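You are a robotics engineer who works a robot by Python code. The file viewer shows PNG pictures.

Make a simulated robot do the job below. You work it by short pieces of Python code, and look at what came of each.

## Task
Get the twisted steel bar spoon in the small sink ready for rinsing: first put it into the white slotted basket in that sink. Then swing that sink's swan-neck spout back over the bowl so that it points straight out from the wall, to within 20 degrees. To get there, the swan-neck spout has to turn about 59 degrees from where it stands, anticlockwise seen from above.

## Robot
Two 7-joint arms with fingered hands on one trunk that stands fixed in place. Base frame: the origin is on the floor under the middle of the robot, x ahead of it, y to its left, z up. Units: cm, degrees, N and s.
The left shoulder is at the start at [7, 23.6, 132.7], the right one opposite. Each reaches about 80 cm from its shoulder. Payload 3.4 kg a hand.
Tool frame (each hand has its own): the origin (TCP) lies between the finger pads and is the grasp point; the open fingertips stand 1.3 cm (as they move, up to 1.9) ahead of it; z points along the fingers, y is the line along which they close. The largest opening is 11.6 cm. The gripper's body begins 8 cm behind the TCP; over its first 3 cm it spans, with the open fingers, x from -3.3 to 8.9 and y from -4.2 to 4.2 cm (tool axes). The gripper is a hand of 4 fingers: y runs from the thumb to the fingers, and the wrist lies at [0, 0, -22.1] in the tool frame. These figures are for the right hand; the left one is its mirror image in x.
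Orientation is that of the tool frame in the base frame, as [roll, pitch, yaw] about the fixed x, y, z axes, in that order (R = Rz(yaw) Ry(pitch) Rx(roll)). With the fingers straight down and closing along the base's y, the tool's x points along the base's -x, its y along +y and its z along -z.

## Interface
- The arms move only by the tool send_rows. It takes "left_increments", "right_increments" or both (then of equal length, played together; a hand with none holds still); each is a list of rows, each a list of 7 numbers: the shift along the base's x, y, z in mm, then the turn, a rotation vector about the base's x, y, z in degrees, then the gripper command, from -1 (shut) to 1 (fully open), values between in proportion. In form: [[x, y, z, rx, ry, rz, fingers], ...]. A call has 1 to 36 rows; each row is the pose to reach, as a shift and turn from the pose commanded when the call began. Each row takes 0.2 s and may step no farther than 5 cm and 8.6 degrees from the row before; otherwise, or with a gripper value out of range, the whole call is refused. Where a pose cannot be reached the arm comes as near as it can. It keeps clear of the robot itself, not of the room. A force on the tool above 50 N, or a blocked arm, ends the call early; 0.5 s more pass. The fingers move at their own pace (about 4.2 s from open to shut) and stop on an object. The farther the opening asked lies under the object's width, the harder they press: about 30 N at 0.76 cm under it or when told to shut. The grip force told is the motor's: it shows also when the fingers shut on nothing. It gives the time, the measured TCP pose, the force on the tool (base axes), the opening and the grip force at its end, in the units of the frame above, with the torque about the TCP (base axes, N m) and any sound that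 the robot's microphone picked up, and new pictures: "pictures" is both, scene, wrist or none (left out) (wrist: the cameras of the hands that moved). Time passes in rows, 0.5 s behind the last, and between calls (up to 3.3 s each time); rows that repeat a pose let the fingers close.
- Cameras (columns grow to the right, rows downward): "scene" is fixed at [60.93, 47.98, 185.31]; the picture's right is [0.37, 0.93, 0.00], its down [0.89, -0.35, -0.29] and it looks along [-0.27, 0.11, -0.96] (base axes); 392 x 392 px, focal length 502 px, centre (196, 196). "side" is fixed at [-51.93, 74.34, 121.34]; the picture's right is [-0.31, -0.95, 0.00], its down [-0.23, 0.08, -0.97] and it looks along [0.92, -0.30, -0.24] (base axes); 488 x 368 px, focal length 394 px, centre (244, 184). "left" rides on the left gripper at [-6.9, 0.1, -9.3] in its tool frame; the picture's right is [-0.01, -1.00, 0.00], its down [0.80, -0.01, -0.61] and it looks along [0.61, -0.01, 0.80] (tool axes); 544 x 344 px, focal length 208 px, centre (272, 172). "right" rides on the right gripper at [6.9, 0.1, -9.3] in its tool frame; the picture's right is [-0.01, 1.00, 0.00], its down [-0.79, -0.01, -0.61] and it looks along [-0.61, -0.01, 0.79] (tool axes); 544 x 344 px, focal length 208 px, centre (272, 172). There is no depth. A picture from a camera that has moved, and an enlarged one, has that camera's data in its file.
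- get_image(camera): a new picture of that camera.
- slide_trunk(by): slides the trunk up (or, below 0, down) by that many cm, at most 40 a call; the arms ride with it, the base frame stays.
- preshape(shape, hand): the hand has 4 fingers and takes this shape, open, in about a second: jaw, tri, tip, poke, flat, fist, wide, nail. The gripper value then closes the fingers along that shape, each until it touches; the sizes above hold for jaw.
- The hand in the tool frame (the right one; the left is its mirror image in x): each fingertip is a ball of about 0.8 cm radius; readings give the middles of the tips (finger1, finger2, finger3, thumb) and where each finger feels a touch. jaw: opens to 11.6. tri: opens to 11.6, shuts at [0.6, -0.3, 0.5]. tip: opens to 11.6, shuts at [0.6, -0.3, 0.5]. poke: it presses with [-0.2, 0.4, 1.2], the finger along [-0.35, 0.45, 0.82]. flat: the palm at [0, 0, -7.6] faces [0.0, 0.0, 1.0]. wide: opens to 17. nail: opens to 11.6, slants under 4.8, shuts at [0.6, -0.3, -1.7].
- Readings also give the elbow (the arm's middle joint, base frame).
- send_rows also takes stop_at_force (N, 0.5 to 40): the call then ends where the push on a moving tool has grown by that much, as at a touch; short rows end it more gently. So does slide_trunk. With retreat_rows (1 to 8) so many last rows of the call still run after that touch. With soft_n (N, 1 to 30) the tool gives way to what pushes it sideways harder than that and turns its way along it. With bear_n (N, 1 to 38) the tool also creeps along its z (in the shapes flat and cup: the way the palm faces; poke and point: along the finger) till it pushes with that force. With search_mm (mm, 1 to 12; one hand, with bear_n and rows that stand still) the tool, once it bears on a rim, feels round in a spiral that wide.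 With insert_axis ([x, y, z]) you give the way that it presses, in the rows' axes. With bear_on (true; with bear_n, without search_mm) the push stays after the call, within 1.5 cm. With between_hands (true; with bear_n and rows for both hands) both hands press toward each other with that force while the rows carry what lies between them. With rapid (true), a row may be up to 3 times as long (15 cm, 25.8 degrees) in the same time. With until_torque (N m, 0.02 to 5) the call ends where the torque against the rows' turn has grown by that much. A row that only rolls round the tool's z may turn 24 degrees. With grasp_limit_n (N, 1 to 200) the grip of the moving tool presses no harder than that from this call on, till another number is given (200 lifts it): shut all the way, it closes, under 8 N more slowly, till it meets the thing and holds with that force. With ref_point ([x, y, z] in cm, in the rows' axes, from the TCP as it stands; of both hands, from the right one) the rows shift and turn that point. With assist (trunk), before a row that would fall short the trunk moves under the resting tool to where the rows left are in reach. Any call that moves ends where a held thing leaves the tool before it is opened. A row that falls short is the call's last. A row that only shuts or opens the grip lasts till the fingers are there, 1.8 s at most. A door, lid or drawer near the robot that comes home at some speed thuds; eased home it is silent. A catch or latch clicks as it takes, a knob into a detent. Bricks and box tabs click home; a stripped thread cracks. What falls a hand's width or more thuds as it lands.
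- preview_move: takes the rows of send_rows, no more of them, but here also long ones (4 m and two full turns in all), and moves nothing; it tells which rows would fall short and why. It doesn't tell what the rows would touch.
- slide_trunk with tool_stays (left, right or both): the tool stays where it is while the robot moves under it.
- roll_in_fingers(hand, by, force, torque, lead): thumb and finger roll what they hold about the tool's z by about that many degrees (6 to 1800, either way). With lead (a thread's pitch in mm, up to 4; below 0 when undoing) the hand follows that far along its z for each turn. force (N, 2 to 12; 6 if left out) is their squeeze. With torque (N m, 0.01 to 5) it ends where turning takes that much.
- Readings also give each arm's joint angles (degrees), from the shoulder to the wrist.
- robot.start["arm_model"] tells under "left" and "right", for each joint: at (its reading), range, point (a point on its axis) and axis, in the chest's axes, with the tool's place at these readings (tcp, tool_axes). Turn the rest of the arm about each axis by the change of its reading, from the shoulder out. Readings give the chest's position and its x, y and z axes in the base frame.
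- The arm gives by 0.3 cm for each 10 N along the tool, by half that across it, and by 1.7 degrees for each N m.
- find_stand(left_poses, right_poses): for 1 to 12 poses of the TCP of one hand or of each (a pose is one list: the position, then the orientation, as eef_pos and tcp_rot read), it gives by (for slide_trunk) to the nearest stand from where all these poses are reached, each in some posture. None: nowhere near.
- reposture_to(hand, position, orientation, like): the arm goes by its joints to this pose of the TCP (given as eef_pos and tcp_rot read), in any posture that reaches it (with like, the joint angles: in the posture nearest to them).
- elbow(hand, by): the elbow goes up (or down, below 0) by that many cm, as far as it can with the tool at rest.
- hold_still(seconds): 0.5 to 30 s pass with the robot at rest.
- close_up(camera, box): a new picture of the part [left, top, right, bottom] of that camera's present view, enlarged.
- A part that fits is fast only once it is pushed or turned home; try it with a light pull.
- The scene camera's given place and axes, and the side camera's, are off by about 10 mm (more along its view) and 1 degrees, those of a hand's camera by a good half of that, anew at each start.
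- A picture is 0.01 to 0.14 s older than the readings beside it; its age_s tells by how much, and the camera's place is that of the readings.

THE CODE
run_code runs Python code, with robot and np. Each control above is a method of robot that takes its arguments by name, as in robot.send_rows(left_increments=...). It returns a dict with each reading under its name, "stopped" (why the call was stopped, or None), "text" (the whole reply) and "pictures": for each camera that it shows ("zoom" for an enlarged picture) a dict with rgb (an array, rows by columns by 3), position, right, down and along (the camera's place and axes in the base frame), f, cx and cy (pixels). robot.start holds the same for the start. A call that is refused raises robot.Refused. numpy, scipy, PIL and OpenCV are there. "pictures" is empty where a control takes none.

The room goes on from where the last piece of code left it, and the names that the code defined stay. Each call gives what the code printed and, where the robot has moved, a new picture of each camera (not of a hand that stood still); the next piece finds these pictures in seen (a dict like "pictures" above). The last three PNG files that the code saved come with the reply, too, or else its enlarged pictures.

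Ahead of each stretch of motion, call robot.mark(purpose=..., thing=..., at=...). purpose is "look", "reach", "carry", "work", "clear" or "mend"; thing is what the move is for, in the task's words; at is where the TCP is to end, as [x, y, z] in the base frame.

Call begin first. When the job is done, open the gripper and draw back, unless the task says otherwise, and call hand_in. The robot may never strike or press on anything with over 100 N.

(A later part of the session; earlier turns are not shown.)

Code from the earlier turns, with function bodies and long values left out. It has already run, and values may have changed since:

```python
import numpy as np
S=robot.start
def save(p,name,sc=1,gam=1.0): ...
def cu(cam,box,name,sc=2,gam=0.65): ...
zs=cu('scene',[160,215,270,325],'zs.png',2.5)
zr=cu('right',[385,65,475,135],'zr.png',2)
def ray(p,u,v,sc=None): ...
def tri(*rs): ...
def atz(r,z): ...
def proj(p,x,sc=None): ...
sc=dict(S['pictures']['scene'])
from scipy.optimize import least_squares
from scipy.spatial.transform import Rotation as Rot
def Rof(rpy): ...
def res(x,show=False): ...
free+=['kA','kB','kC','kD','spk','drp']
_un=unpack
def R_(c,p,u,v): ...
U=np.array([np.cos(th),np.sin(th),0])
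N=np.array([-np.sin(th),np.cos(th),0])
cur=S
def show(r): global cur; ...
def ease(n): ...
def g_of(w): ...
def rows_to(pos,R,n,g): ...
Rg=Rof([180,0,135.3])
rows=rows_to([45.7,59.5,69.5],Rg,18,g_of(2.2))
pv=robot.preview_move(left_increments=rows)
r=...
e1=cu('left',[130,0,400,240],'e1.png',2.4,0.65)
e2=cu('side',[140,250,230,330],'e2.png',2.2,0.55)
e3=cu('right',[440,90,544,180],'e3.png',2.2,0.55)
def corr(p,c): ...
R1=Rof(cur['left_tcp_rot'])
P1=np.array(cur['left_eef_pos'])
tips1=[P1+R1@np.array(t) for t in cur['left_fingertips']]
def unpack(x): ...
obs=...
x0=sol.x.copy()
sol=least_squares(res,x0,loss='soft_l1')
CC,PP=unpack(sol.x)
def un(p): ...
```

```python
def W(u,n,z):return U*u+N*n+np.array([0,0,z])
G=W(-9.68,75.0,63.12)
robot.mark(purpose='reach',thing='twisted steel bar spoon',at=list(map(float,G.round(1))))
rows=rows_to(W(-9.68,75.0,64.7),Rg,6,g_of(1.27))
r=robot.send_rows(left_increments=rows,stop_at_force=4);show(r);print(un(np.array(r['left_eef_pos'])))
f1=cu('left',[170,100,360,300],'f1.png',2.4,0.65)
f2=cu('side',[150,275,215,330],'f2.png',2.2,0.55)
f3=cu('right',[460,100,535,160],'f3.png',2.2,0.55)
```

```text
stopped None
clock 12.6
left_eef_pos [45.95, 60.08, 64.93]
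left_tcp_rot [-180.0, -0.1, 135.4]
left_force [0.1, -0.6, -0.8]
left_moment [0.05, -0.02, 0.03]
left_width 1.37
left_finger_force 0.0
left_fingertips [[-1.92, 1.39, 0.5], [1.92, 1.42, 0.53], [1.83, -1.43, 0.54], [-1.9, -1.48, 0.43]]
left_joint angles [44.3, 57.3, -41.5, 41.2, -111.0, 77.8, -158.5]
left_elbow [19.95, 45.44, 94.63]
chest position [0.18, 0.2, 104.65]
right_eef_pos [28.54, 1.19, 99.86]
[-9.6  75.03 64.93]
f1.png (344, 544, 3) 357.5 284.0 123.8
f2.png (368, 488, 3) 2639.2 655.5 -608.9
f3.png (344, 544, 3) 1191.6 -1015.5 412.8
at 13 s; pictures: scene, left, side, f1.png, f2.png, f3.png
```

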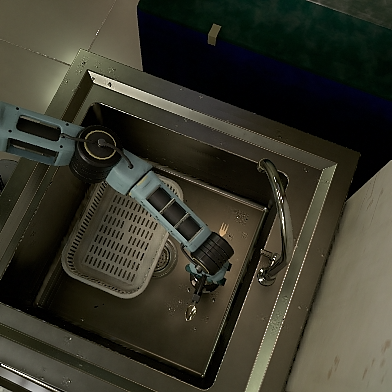

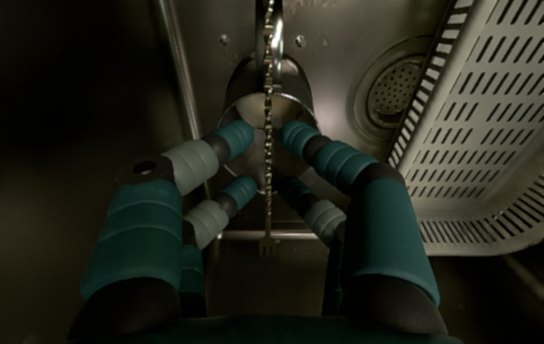

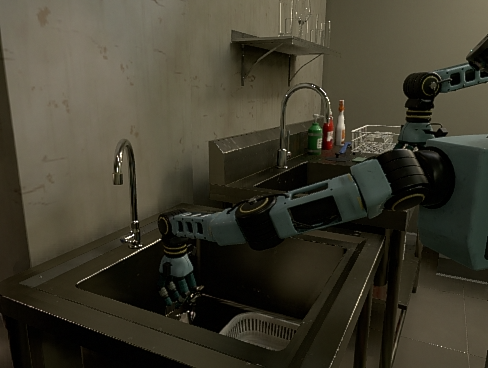

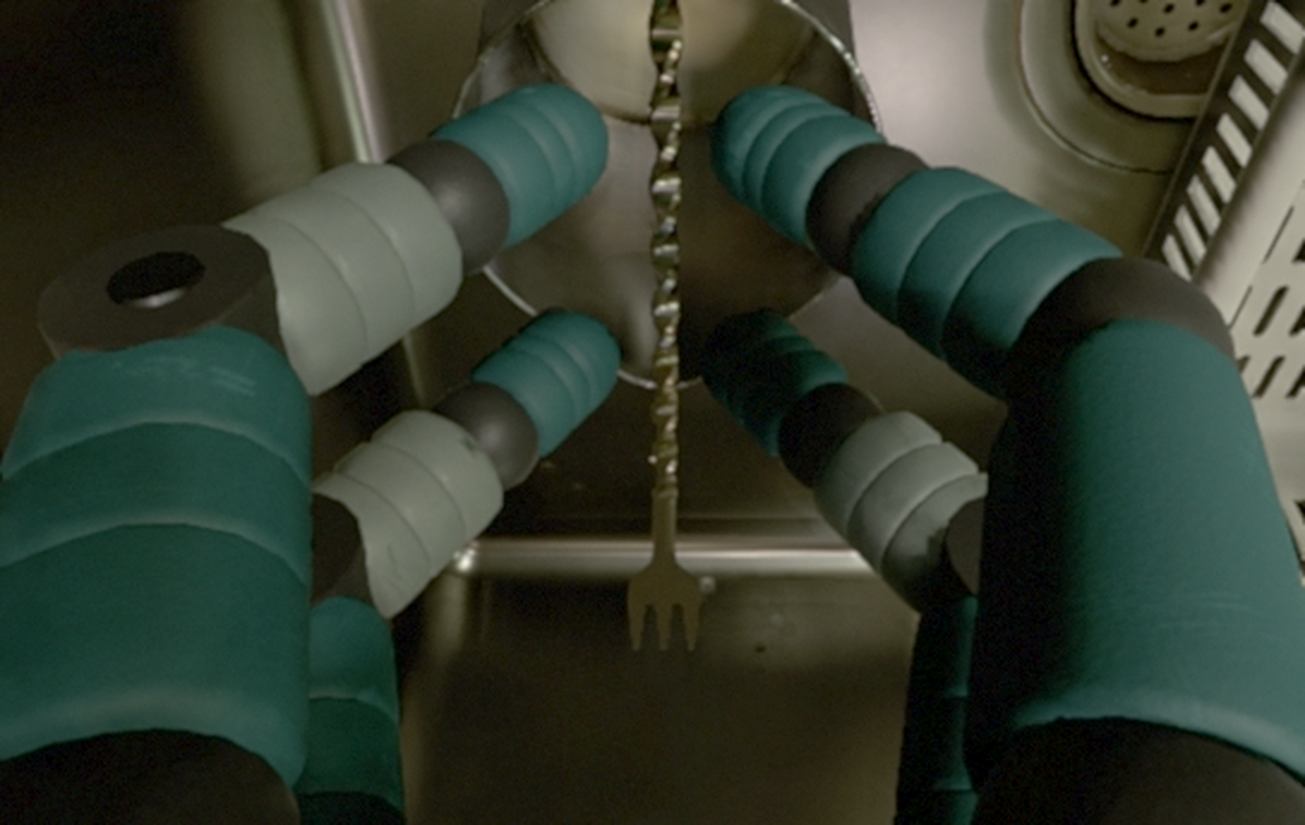

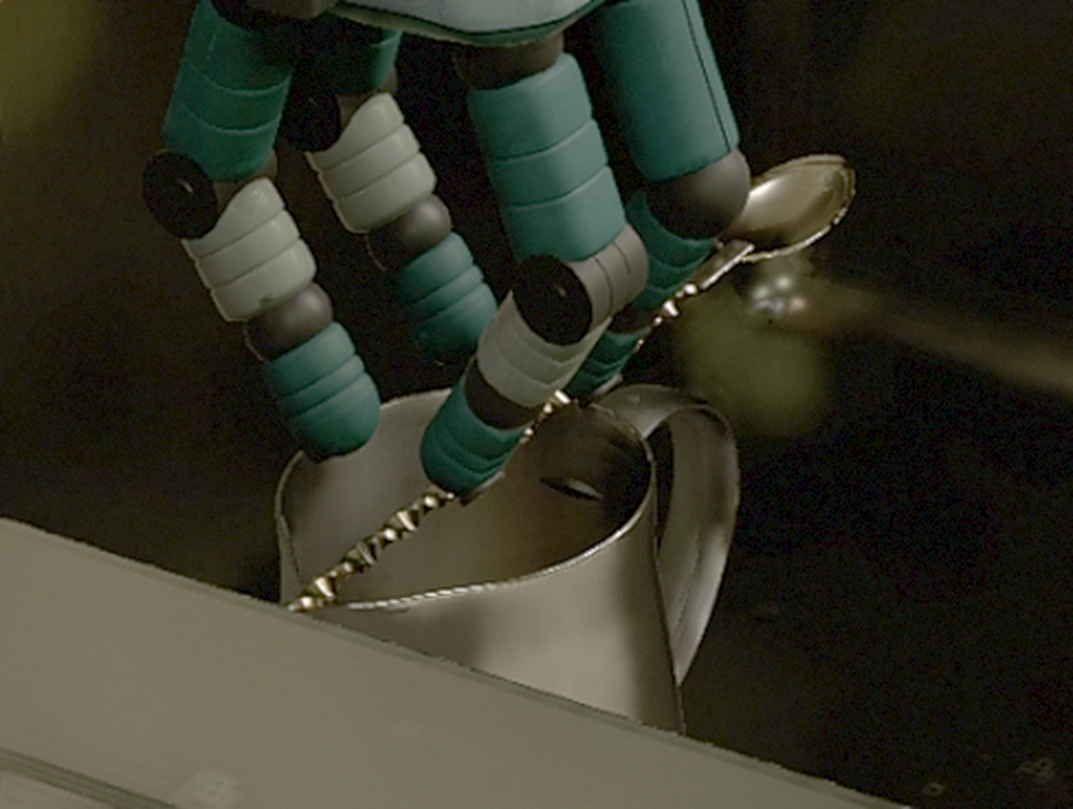

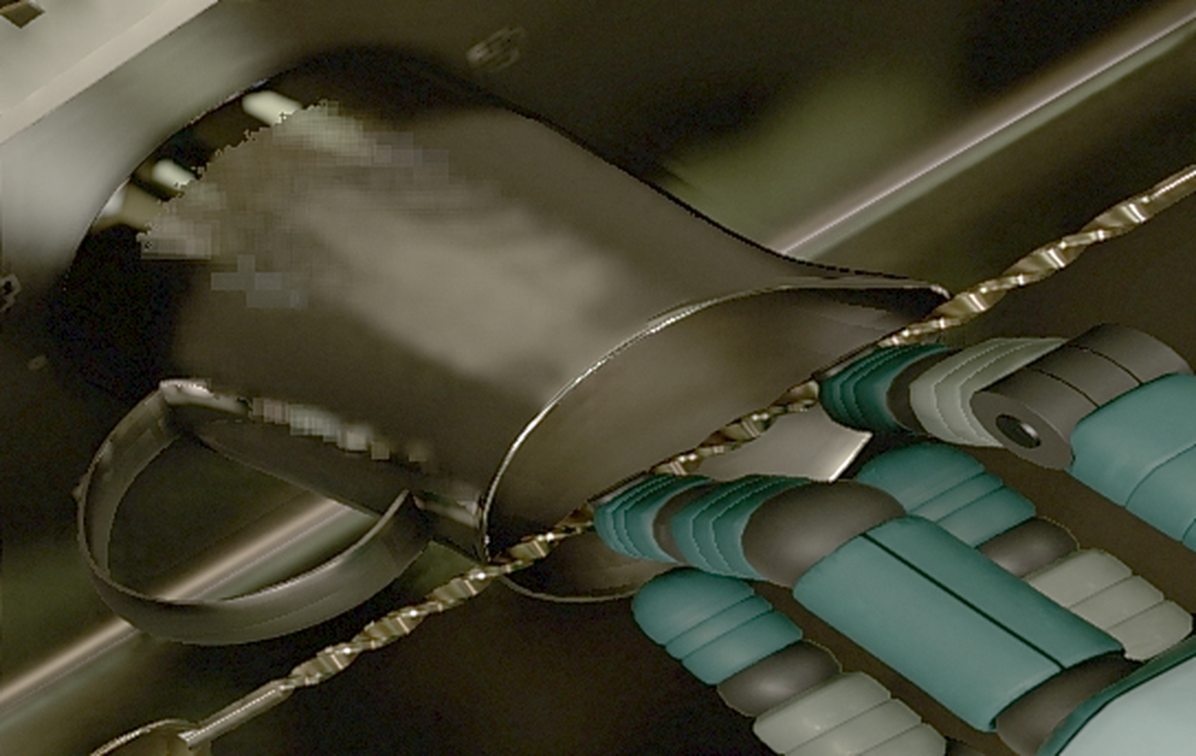

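```python
gi=robot.get_image(camera='left');print(gi['text'][:300]);print(f1['position'],e1['position'],gi['pictures']['left']['position'])
for k in('ftip','fneck','jsp'):print(k,proj(corr(f1,CC['left']),PP[k]))
for nm,rs in dict(t1=[R_('left',f1,572,358),R_('side',f2,337,417),R_('right',f3,905,482)],t2=[R_('left',f1,750,358),R_('side',f2,463,452),R_('right',f3,868,388)],
   ft=[R_('left',f1,663,650),R_('left',e1,637,768),R_('right',zr,970,66)],js=[R_('left',f1,665,387),R_('right',f3,950,302)]).items():
    x,e=tri(*rs);print(nm,un(x),e)
# rod height from right camera, in the plane N=75
def atN(r,n):
    o,d=r;return o+d*(n-o@N)/(d@N)
for u,v in[(240,712),(490,572),(720,442),(950,308),(1180,185)]:print(un(atN(R_('right',f3,u,v),74.98)))
for u,v in[(315,592),(405,522),(555,402),(715,268)]:print('side',un(atN(R_('side',f2,u,v),74.98)))
```

```text
taken
[50.97 55.44 74.13] [50.57 54.58 78.63] [50.97 55.44 74.13]
ftip [663.  644.6]
fneck [663.3 549. ]
jsp [662.7 386.5]
t1 [-11.52  76.43  64.43] [0.08, 0.04, 0.09]
t2 [-11.48  73.63  64.43] [0.08, 0.03, 0.09]
ft [-22.59  75.02  62.84] [0.07, 0.06, 0.04]
js [-13.98  74.95  62.53] [0.03, 0.03]
[-1.34 74.98 62.77]
[-6.   74.98 62.75]
[-10.03  74.98  62.72]
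[-13.88  74.98  62.6 ]
[-17.32  74.98  62.71]
side [-14.25  74.98  62.72]
side [-11.56  74.98  62.67]
side [-6.8  74.98 62.64]
side [-1.29 74.98 62.73]
at 13 s; pictures: none, as the robot has not moved
```

```python
d=W(-0.08,-0.06,-1.8)*10
rows=[[*map(float,d*s),0,0,0,float(g_of(1.27))] for s in ease(5)]
r=robot.send_rows(left_increments=rows,stop_at_force=4);show(r);print(un(np.array(r['left_eef_pos'])))
if r['stopped'] is None:
    r=robot.send_rows(left_increments=[[0,0,0,0,0,0,-1]],grasp_limit_n=12);show(r);print(r['text'])
f1=cu('left',[170,70,360,270],'f1.png',2.4,0.65)
f2=cu('side',[150,275,215,330],'f2.png',2.2,0.55)
f3=cu('right',[460,100,535,160],'f3.png',2.2,0.55)
```

```text
stopped None
clock 14.2
left_eef_pos [45.71, 60.19, 62.93]
left_tcp_rot [-180.0, -0.1, 135.4]
left_force [-0.2, -0.4, -0.9]
left_moment [0.0, 0.01, 0.0]
left_width 1.37
left_finger_force 0.0
left_fingertips [[-1.92, 1.39, 0.5], [1.92, 1.42, 0.53], [1.87, -1.47, 0.44], [-1.9, -1.48, 0.43]]
left_joint angles [44.3, 55.0, -42.0, 37.1, -111.2, 75.3, -160.4]
left_elbow [20.56, 45.06, 93.8]
chest position [0.19, 0.2, 104.65]
right_eef_pos [28.54, 1.19, 99.86]
left_touch [None, None, [2.42, -1.97, 0.81], None]
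[-9.85 74.94 62.93]
stopped None
clock 15.8
left_eef_pos [45.71, 60.21, 62.93]
left_tcp_rot [180.0, -0.1, 135.5]
left_force [-0.5, 0.2, -0.9]
left_moment [0.01, 0.02, -0.02]
left_width 0.26
left_finger_force 0.1
left_fingertips [[-1.92, 0.2, 0.19], [1.93, 0.43, 0.31], [1.93, -0.48, 0.26], [-1.91, -0.74, 0.36]]
left_joint angles [44.3, 55.0, -42.0, 37.1, -111.2, 75.3, -160.4]
left_elbow [20.56, 45.06, 93.8]
chest position [0.18, 0.2, 104.65]
right_eef_pos [28.53, 1.19, 99.86]
clock: 15.8
left_eef_pos: [45.71, 60.21, 62.93]
left_tcp_rot: [180.0, -0.1, 135.5]
left_force: [-0.5, 0.2, -0.9]
left_mean force: [0.12, -0.13, 0.26]
left_moment: [0.01, 0.02, -0.02]
left_width: 0.26
left_finger_force: 0.1
left_shape: tri
left_fingertips: [[-1.92, 0.2, 0.19], [1.93, 0.43, 0.31], [1.93, -0.48, 0.26], [-1.91, -0.74, 0.36]]
left_joint angles: [44.3, 55.0, -42.0, 37.1, -111.2, 75.3, -160.4]
left_elbow: [20.56, 45.06, 93.8]
right_eef_pos: [28.53, 1.19, 99.86]
right_tcp_rot: [-180.0, -0.2, 180.0]
right_force: [-0.8, -0.1, -1.0]
right_mean force: [0.05, -0.1, -0.1]
right_moment: [-0.01, 0.0, 0.03]
right_width: 11.61
right_finger_force: 0.0
right_shape: jaw
right_fingertips: [[1.89, 6.52, 0.47], [-1.92, 6.58, 0.5], [-1.95, -6.59, 0.48], [1.86, -6.6, 0.55]]
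right_joint angles: [146.0, 16.2, -104.4, 112.6, -37.9, 76.8, 172.7]
right_elbow: [22.99, -28.56, 126.75]
left joints allow a turn about the tool's z of: [10.0, -340.0]
trunk travel left (down, up): [-55.3, 38.7]
chest position: [0.18, 0.2, 104.65]
chest axes: [[1.0, 0.0, -0.0022], [0.0, 1.0, -0.0017], [0.0022, 0.0017, 1.0]]
f1.png (344, 544, 3) 357.5 284.0 175.4
f2.png (368, 488, 3) 2639.2 655.5 -608.9
f3.png (344, 544, 3) 1191.6 -1015.5 412.8
at 16 s; pictures: scene, left, side, f1.png, f2.png, f3.png
```

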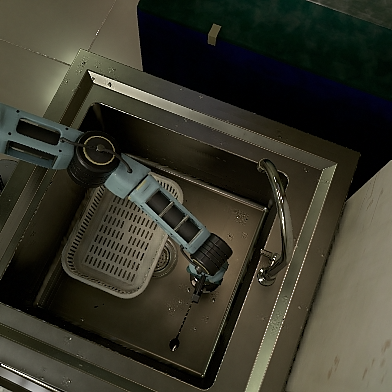

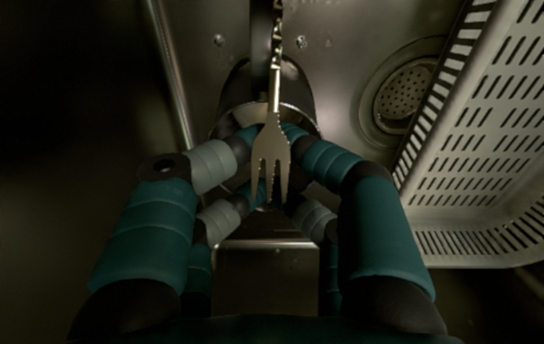

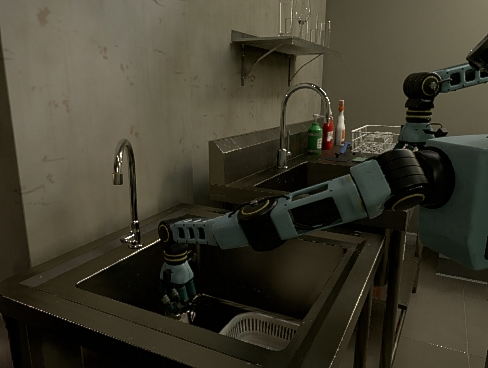

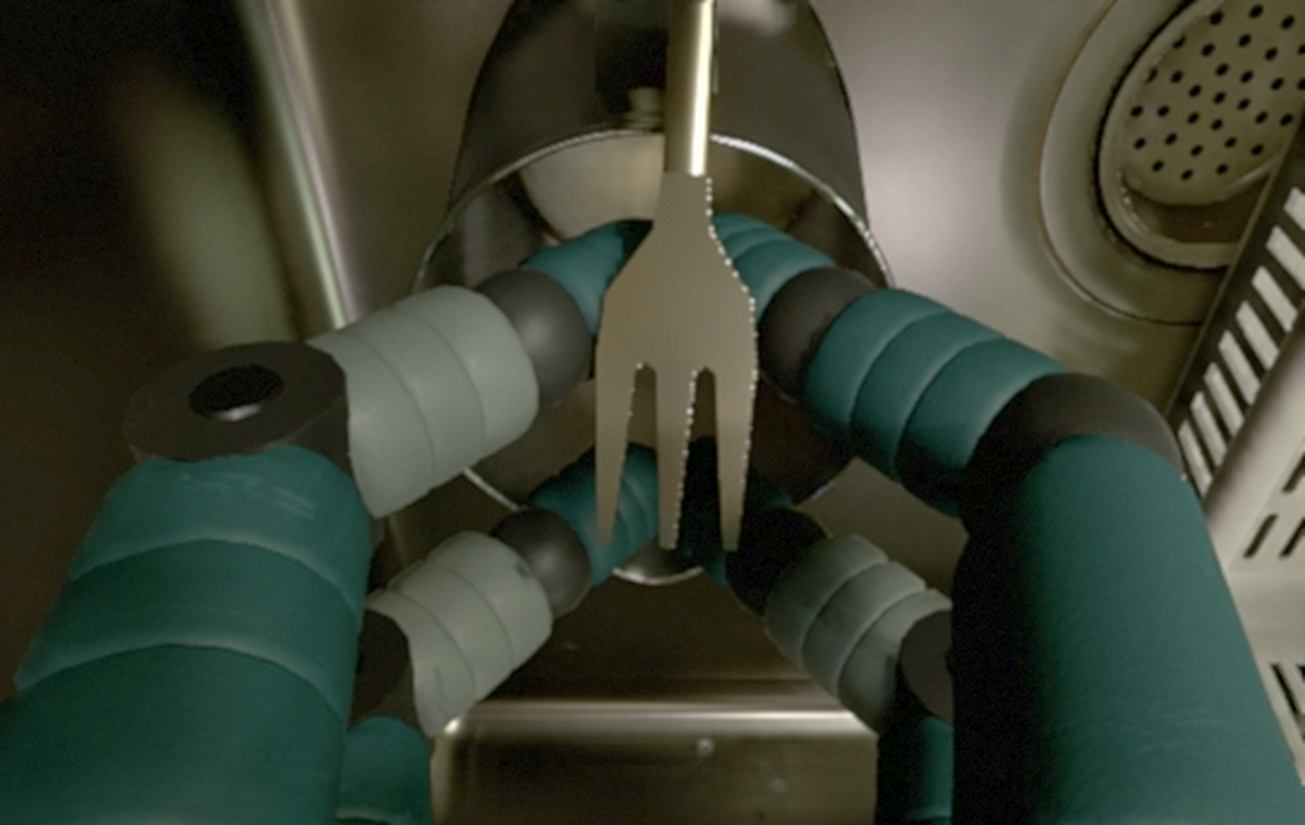

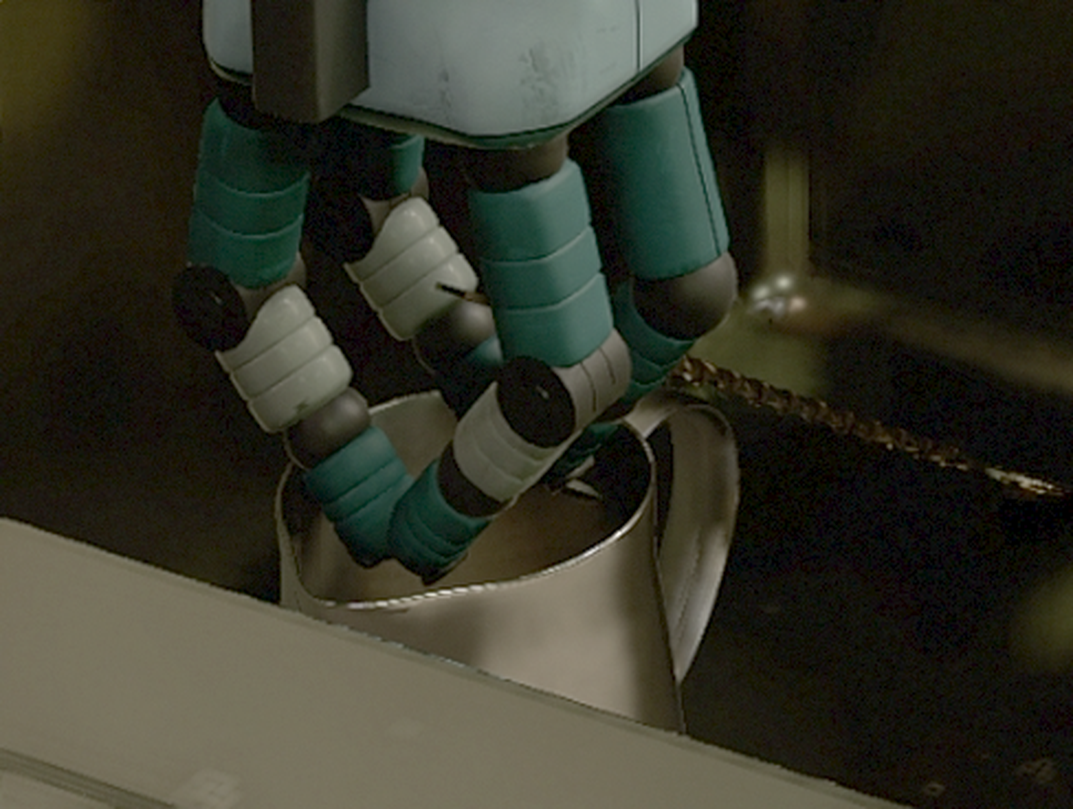

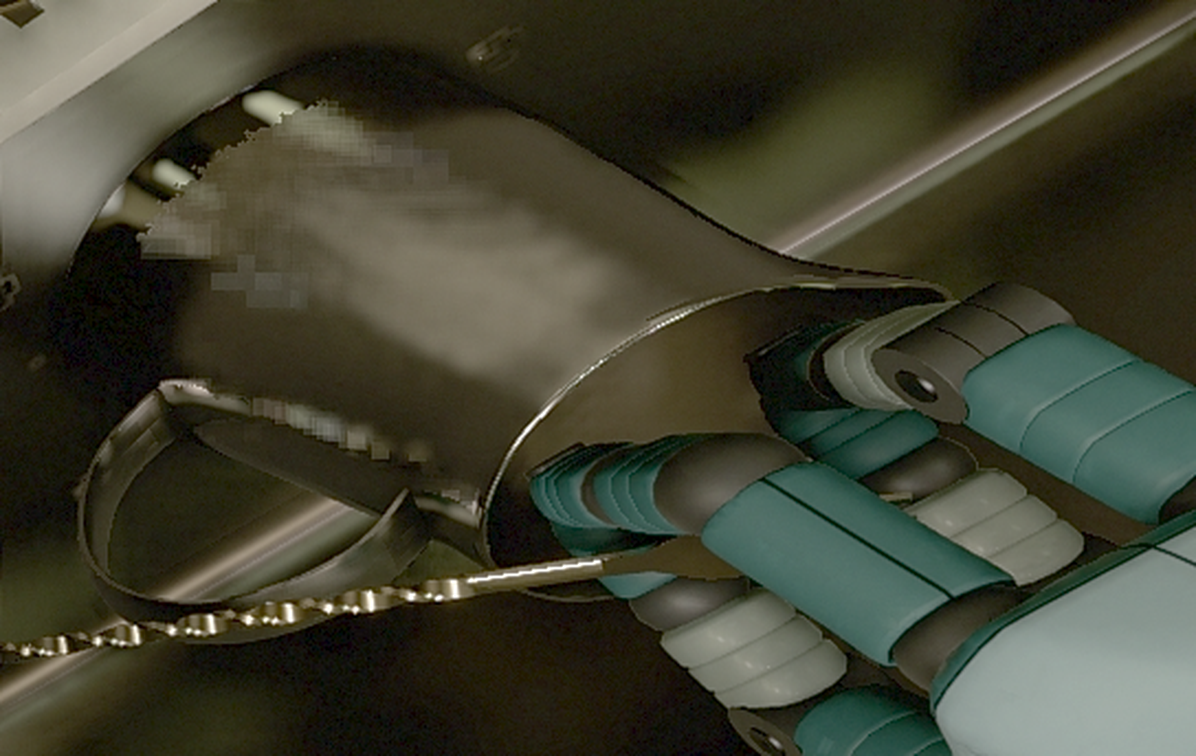

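```python
g1=cu('scene',[140,255,250,365],'g1.png',2.5,0.55)
g2=cu('side',[165,280,255,345],'g2.png',2.2,0.45)
g3=cu('right',[400,95,530,175],'g3.png',2.2,0.5)
```

```text
g1.png (392, 392, 3) 1789.8 199.6 -210.3
g2.png (368, 488, 3) 2138.8 428.4 -512.8
g3.png (344, 544, 3) 869.7 -535.6 326.8
at 16 s; pictures: g1.png, g2.png, g3.png
```

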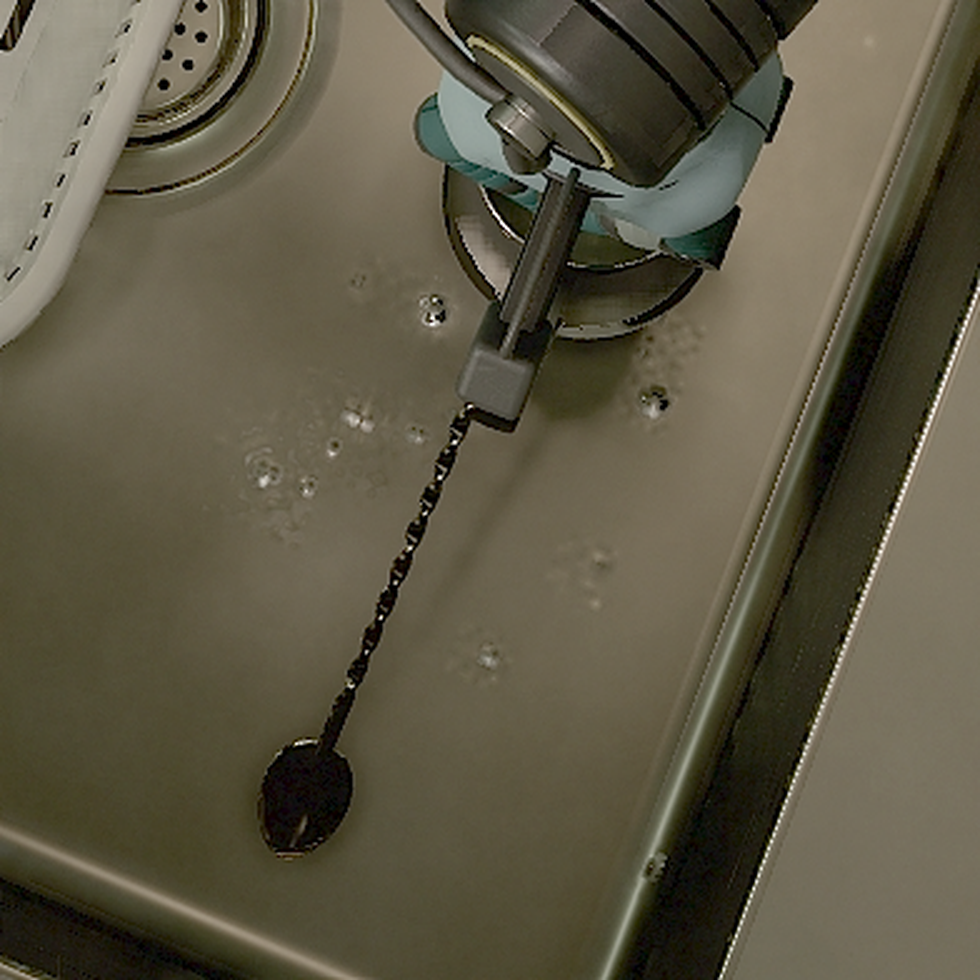

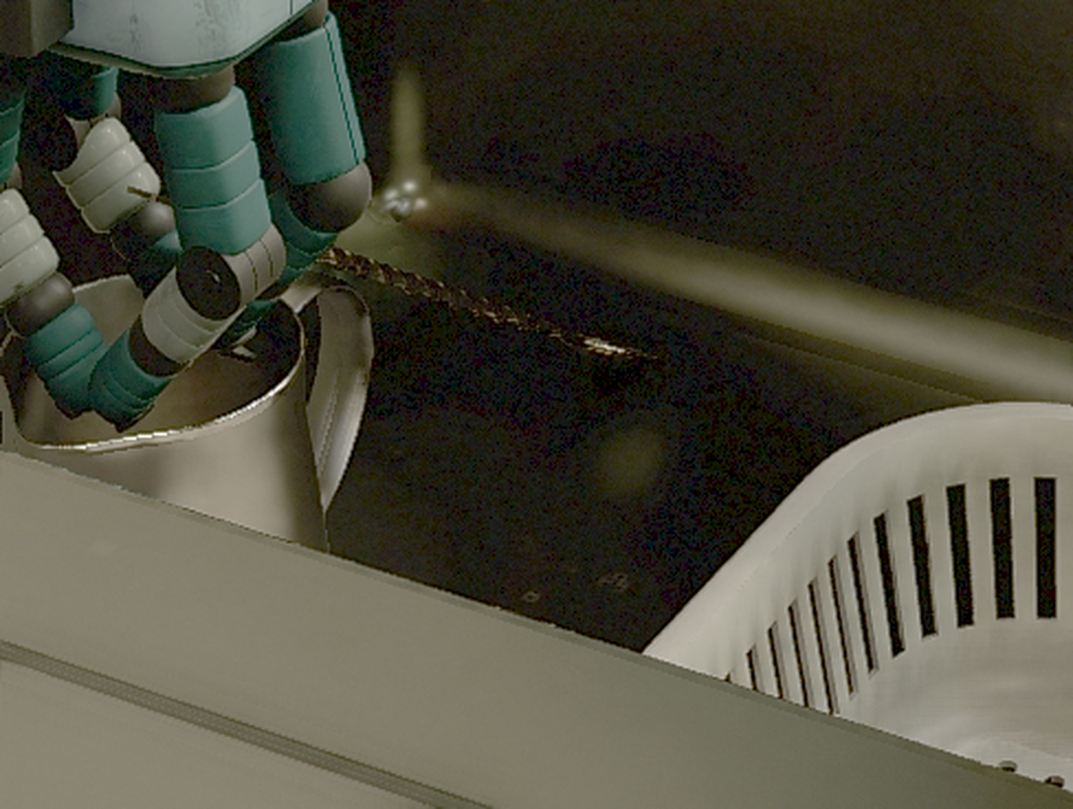

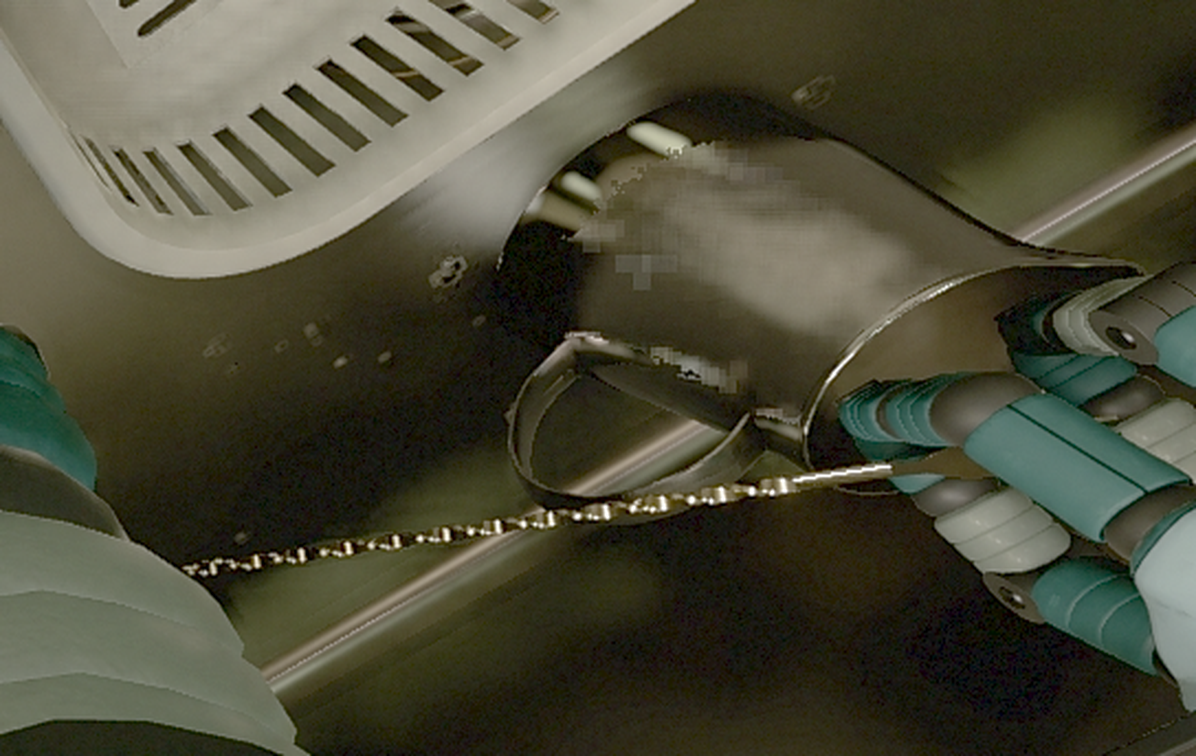

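```python
fn,e=tri(R_('left',f1,686,175),R_('right',f3,603,566),R_('right',g3,892,469));print('fneck',un(fn),e)
x,e=tri(R_('left',f1,604,543),R_('side',f2,438,286),R_('right',f3,911,496));print('tine +N',un(x),e)
# line fit
L=[R_('scene',g1,469,412),R_('scene',g1,404,560),R_('scene',g1,350,686),R_('scene',g1,324,750),R_('right',g3,200,571),R_('right',g3,440,535),R_('right',g3,600,512),R_('right',g3,800,482),R_('right',f3,603,566),
R_('side',g2,345,261),R_('side',g2,480,309),R_('side',g2,600,347),R_('left',f1,686,175),R_('left',f1,692,5),R_('left',f1,668,548)]
def lres(x):
    a=W(0,x[0],x[1]);dv=W(1,x[2],x[3]);out=[]
    for o,d in L:
        n=np.cross(d,dv);out.append((a-o)@n/np.linalg.norm(n))
    return out
ls=least_squares(lres,[74.5,60,0,-0.8]);print(ls.x,np.round(ls.fun,2),np.degrees(np.arctan(ls.x[2:])))
A0=W(0,*ls.x[:2]);DV=W(1,*ls.x[2:]);DV/=np.linalg.norm(DV)
for nm,rr in[('bneck',R_('scene',g1,324,750)),('btip',R_('scene',g1,284,856)),('ftip',R_('left',f1,668,548)),('twist end',R_('scene',g1,350,686))]:
    x,e=tri(rr,(A0,DV));print(nm,un(x),e)
# handle outline (near edge, N~74.3)
for u,v in[(405,495),(370,535),(300,580),(220,603),(150,597),(105,565),(88,510),(110,440),(160,392)]:print('handle',un(atN(R_('right',f3,u,v),74.15)))
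print(un(atz(R_('left',e1,662,150),61.3)),un(atz(R_('left',e1,590,150),61.3)))
save(seen['left'],'l.png',2.2,0.6)
```

```text
fneck [-6.61 74.38 64.32] [0.6, 0.3, 0.3]
tine +N [-10.03  75.15  66.06] [0.55, 0.53, 0.65]
[ 7.42388425e+01  5.92986138e+01 -3.22376973e-02 -7.30466130e-01] [ 0.06 -0.02 -0.05 -0.02  0.09  0.03  0.03 -0.01 -0.    0.   -0.07 -0.03
 -0.04 -0.04  0.02] [ -1.84644452 -36.14686301]
bneck [ 8.2  73.96 53.32] [0.01, 0.01]
btip [11.34 73.93 51.01] [0.05, 0.05]
ftip [-9.3  74.55 66.09] [0.01, 0.01]
twist end [ 6.3  74.02 54.7 ] [0.02, 0.02]
handle [-6.16 74.15 60.72]
handle [-5.19 74.15 61.17]
handle [-3.79 74.15 61.28]
handle [-2.6  74.15 60.76]
handle [-1.95 74.15 59.67]
handle [-1.97 74.15 58.27]
handle [-2.7  74.15 56.66]
handle [-4.13 74.15 55.22]
handle [-5.5  74.15 54.77]
[-4.13 74.22 61.3 ] [-4.16 75.74 61.3 ]
at 16 s; pictures: l.png
```

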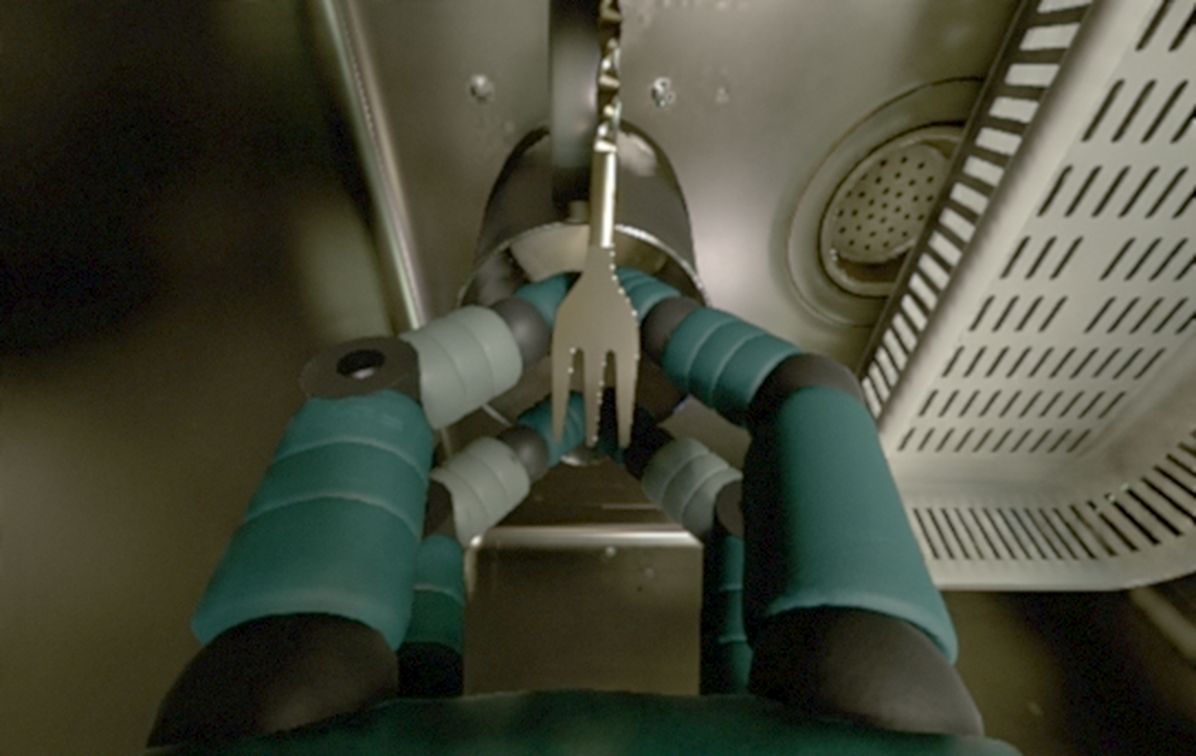

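```python
for k in('jre','jsp'):print(k,proj(corr(f1,CC['left']),PP[k]))
print(f1['position'],f1['age_s'])
h1=cu('left',[200,0,340,220],'h1.png',2.4,0.6)
h3=cu('right',[460,100,535,160],'h3.png',2.2,0.5)
h2=cu('side',[170,290,200,315],'h2.png',2.2,0.45)
for u,v in[(520,972),(300,880),(0,750)]:print('right rim',un(atz(R_('scene',sc,u,v),78.8)))
for u,v in[(0,830),(340,975)]:print('right floor edge',un(atz(R_('scene',g1,u,v),51.6)))
for u,v in[(240,258),(718,445),(600,770)]:print('rim',un(atz(R_('scene',sc,u,v),78.8)))
```

```text
jre [627.5 136.5]
jsp [642.9 591.7]
[50.66 55.3  72.04] 0.013
h1.png (344, 544, 3) 325.0 275.1 268.9
h3.png (344, 544, 3) 1191.6 -1015.5 412.8
h2.png (368, 488, 3) 5806.2 1112.5 -1560.3
right rim [14.88 84.05 78.8 ]
right rim [15.03 64.66 78.8 ]
right rim [14.9  37.01 78.8 ]
right floor edge [13.74 66.09 51.6 ]
right floor edge [13.75 76.73 51.6 ]
rim [-34.24  36.08  78.8 ]
rim [-33.85  84.31  78.8 ]
rim [-2.53 84.47 78.8 ]
at 16 s; pictures: h1.png, h3.png, h2.png
```

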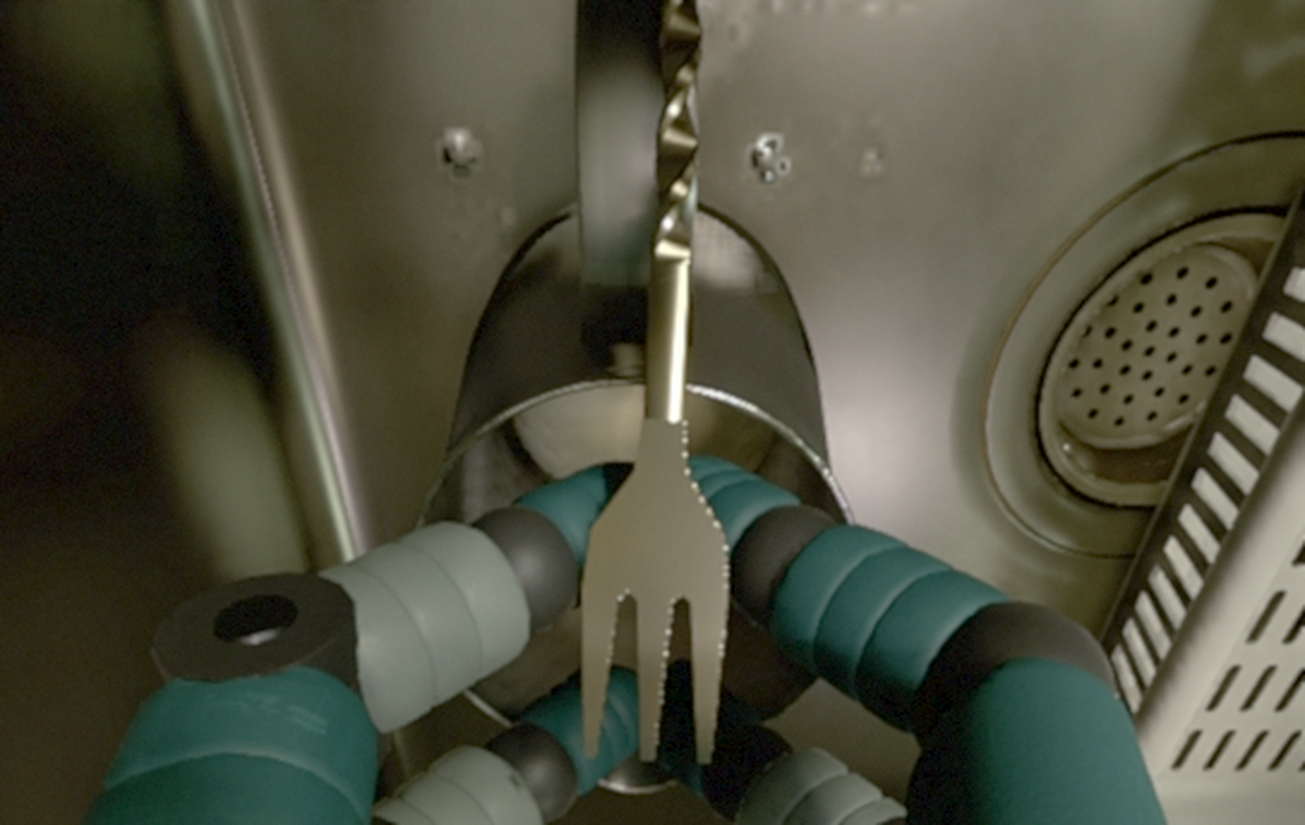

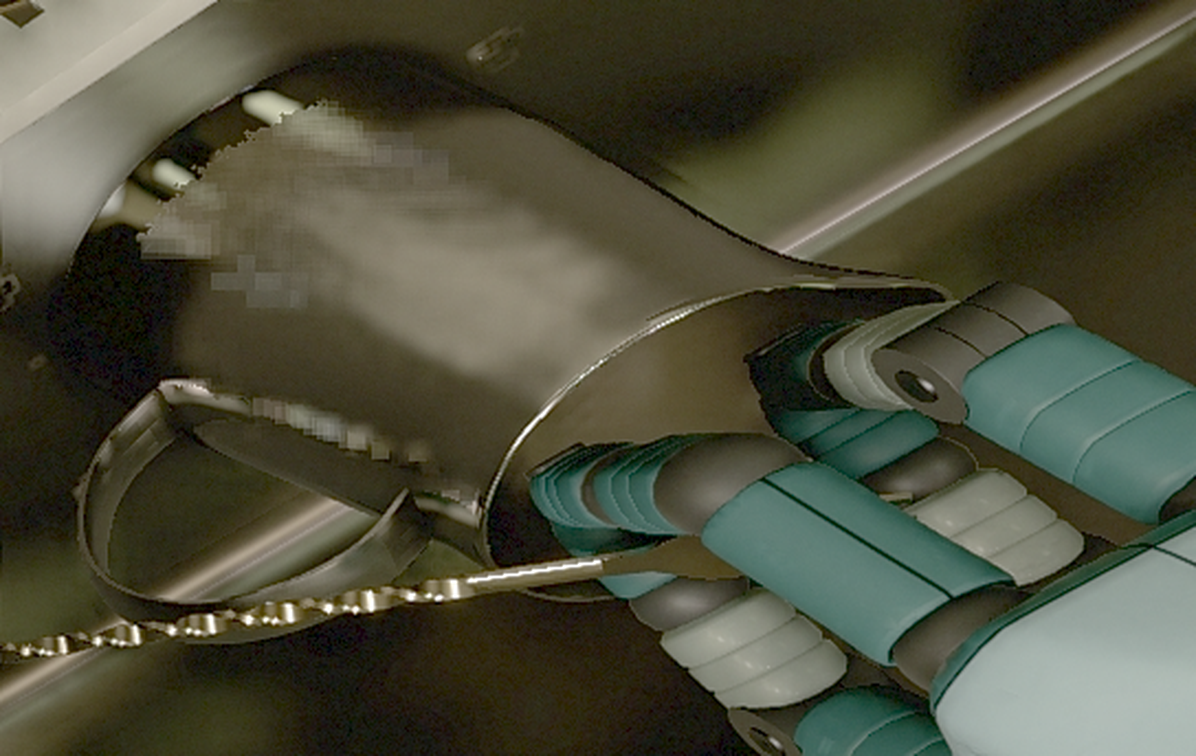

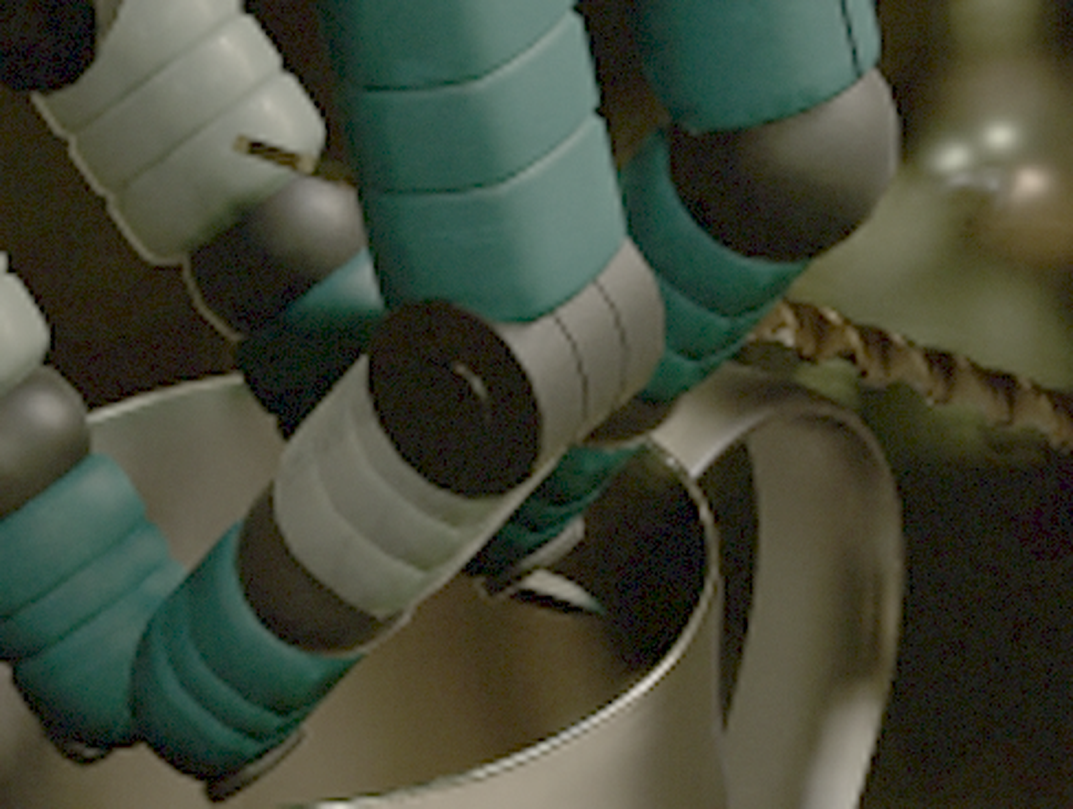

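```python
for nm in 'f1 f2 f3 g1 g2 g3 h1 h2 h3'.split():print(nm,globals()[nm]['age_s'],globals()[nm]['position'])
print(e3['position'],e3['along'],f3['along'])
for u,v in[(603,566),(470,580),(280,613),(20,648)]:print('R',un(atN(R_('right',f3,u,v),74.4)))
for u,v,n in[(240,147,75.2),(240,147,74.5),(790,325,74.35),(1060,412,74.3)]:print('S',un(atN(R_('side',h2,u,v),n)))
for u,v,n in[(800,413,74.25),(870,455,74.25),(720,368,75.75)]:print('S handle',un(atN(R_('side',h2,u,v),n)))
for u,v in[(663,420),(672,262),(648,760)]:print('L',un(tri(R_('left',h1,u,v),(A0,DV))[0]))
```

```text
f1 0.013 [50.66 55.3  72.04]
f2 0.035 [-51.93  74.34 121.34]
f3 0.034 [ 21.67   1.22 109.24]
g1 0.026 [ 60.93  47.98 185.31]
g2 0.035 [-51.93  74.34 121.34]
g3 0.034 [ 21.67   1.22 109.24]
h1 0.013 [50.66 55.3  72.04]
h2 0.035 [-51.93  74.34 121.34]
h3 0.034 [ 21.67   1.22 109.24]
[ 21.67   1.23 109.24] [ 0.6049 -0.0069 -0.7962] [ 0.6048 -0.0069 -0.7963]
R [-6.9 74.4 64.4]
R [-5.5  74.4  63.16]
R [-3.14 74.4  61.55]
R [ 0.28 74.4  58.86]
S [-10.   75.2  66.6]
S [-10.92  74.5   67.24]
S [-3.22 74.35 61.67]
S [ 1.04 74.3  58.59]
S handle [-3.25 74.25 60.84]
S handle [-2.16 74.25 59.84]
S handle [-2.31 75.75 60.4 ]
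L [-6.15 74.43 63.79]
L [-4.71 74.36 62.74]
L [-9.29 74.54 66.09]
at 16 s; pictures: none, as the robot has not moved
```

```python
robot.mark(purpose='mend',thing='twisted steel bar spoon',at=cur['left_eef_pos'])
r=robot.hold_still(seconds=1.0);show(r);print([l for l in r['text'].split('\n') if not l.startswith(('left','right','chest'))])
g1=cu('scene',[140,250,260,370],'g1.png',2.5,0.55)
g2=cu('side',[165,280,255,345],'g2.png',2.2,0.45)
g3=cu('right',[400,95,530,175],'g3.png',2.2,0.5)
```

```text
stopped None
clock 16.8
left_eef_pos [45.7, 60.21, 62.93]
left_tcp_rot [180.0, -0.1, 135.5]
left_force [-0.6, 0.4, 0.0]
left_moment [-0.01, -0.02, 0.05]
left_width 0.0
left_finger_force 5.4
left_fingertips [[-1.88, 0.48, 0.46], [1.88, 0.63, 0.47], [1.97, -0.59, 0.55], [-1.9, -0.71, 0.49]]
left_joint angles [44.3, 55.0, -42.0, 37.1, -111.2, 75.3, -160.4]
left_elbow [20.56, 45.06, 93.8]
chest position [0.18, 0.2, 104.65]
right_eef_pos [28.53, 1.2, 99.86]
['clock: 16.8', 'trunk travel left (down, up): [-55.3, 38.7]']
g1.png (392, 392, 3) 1640.6 182.9 -176.4
g2.png (368, 488, 3) 2138.8 428.4 -512.8
g3.png (344, 544, 3) 869.7 -535.6 326.8
at 17 s; pictures: scene, side, g1.png, g2.png, g3.png
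```

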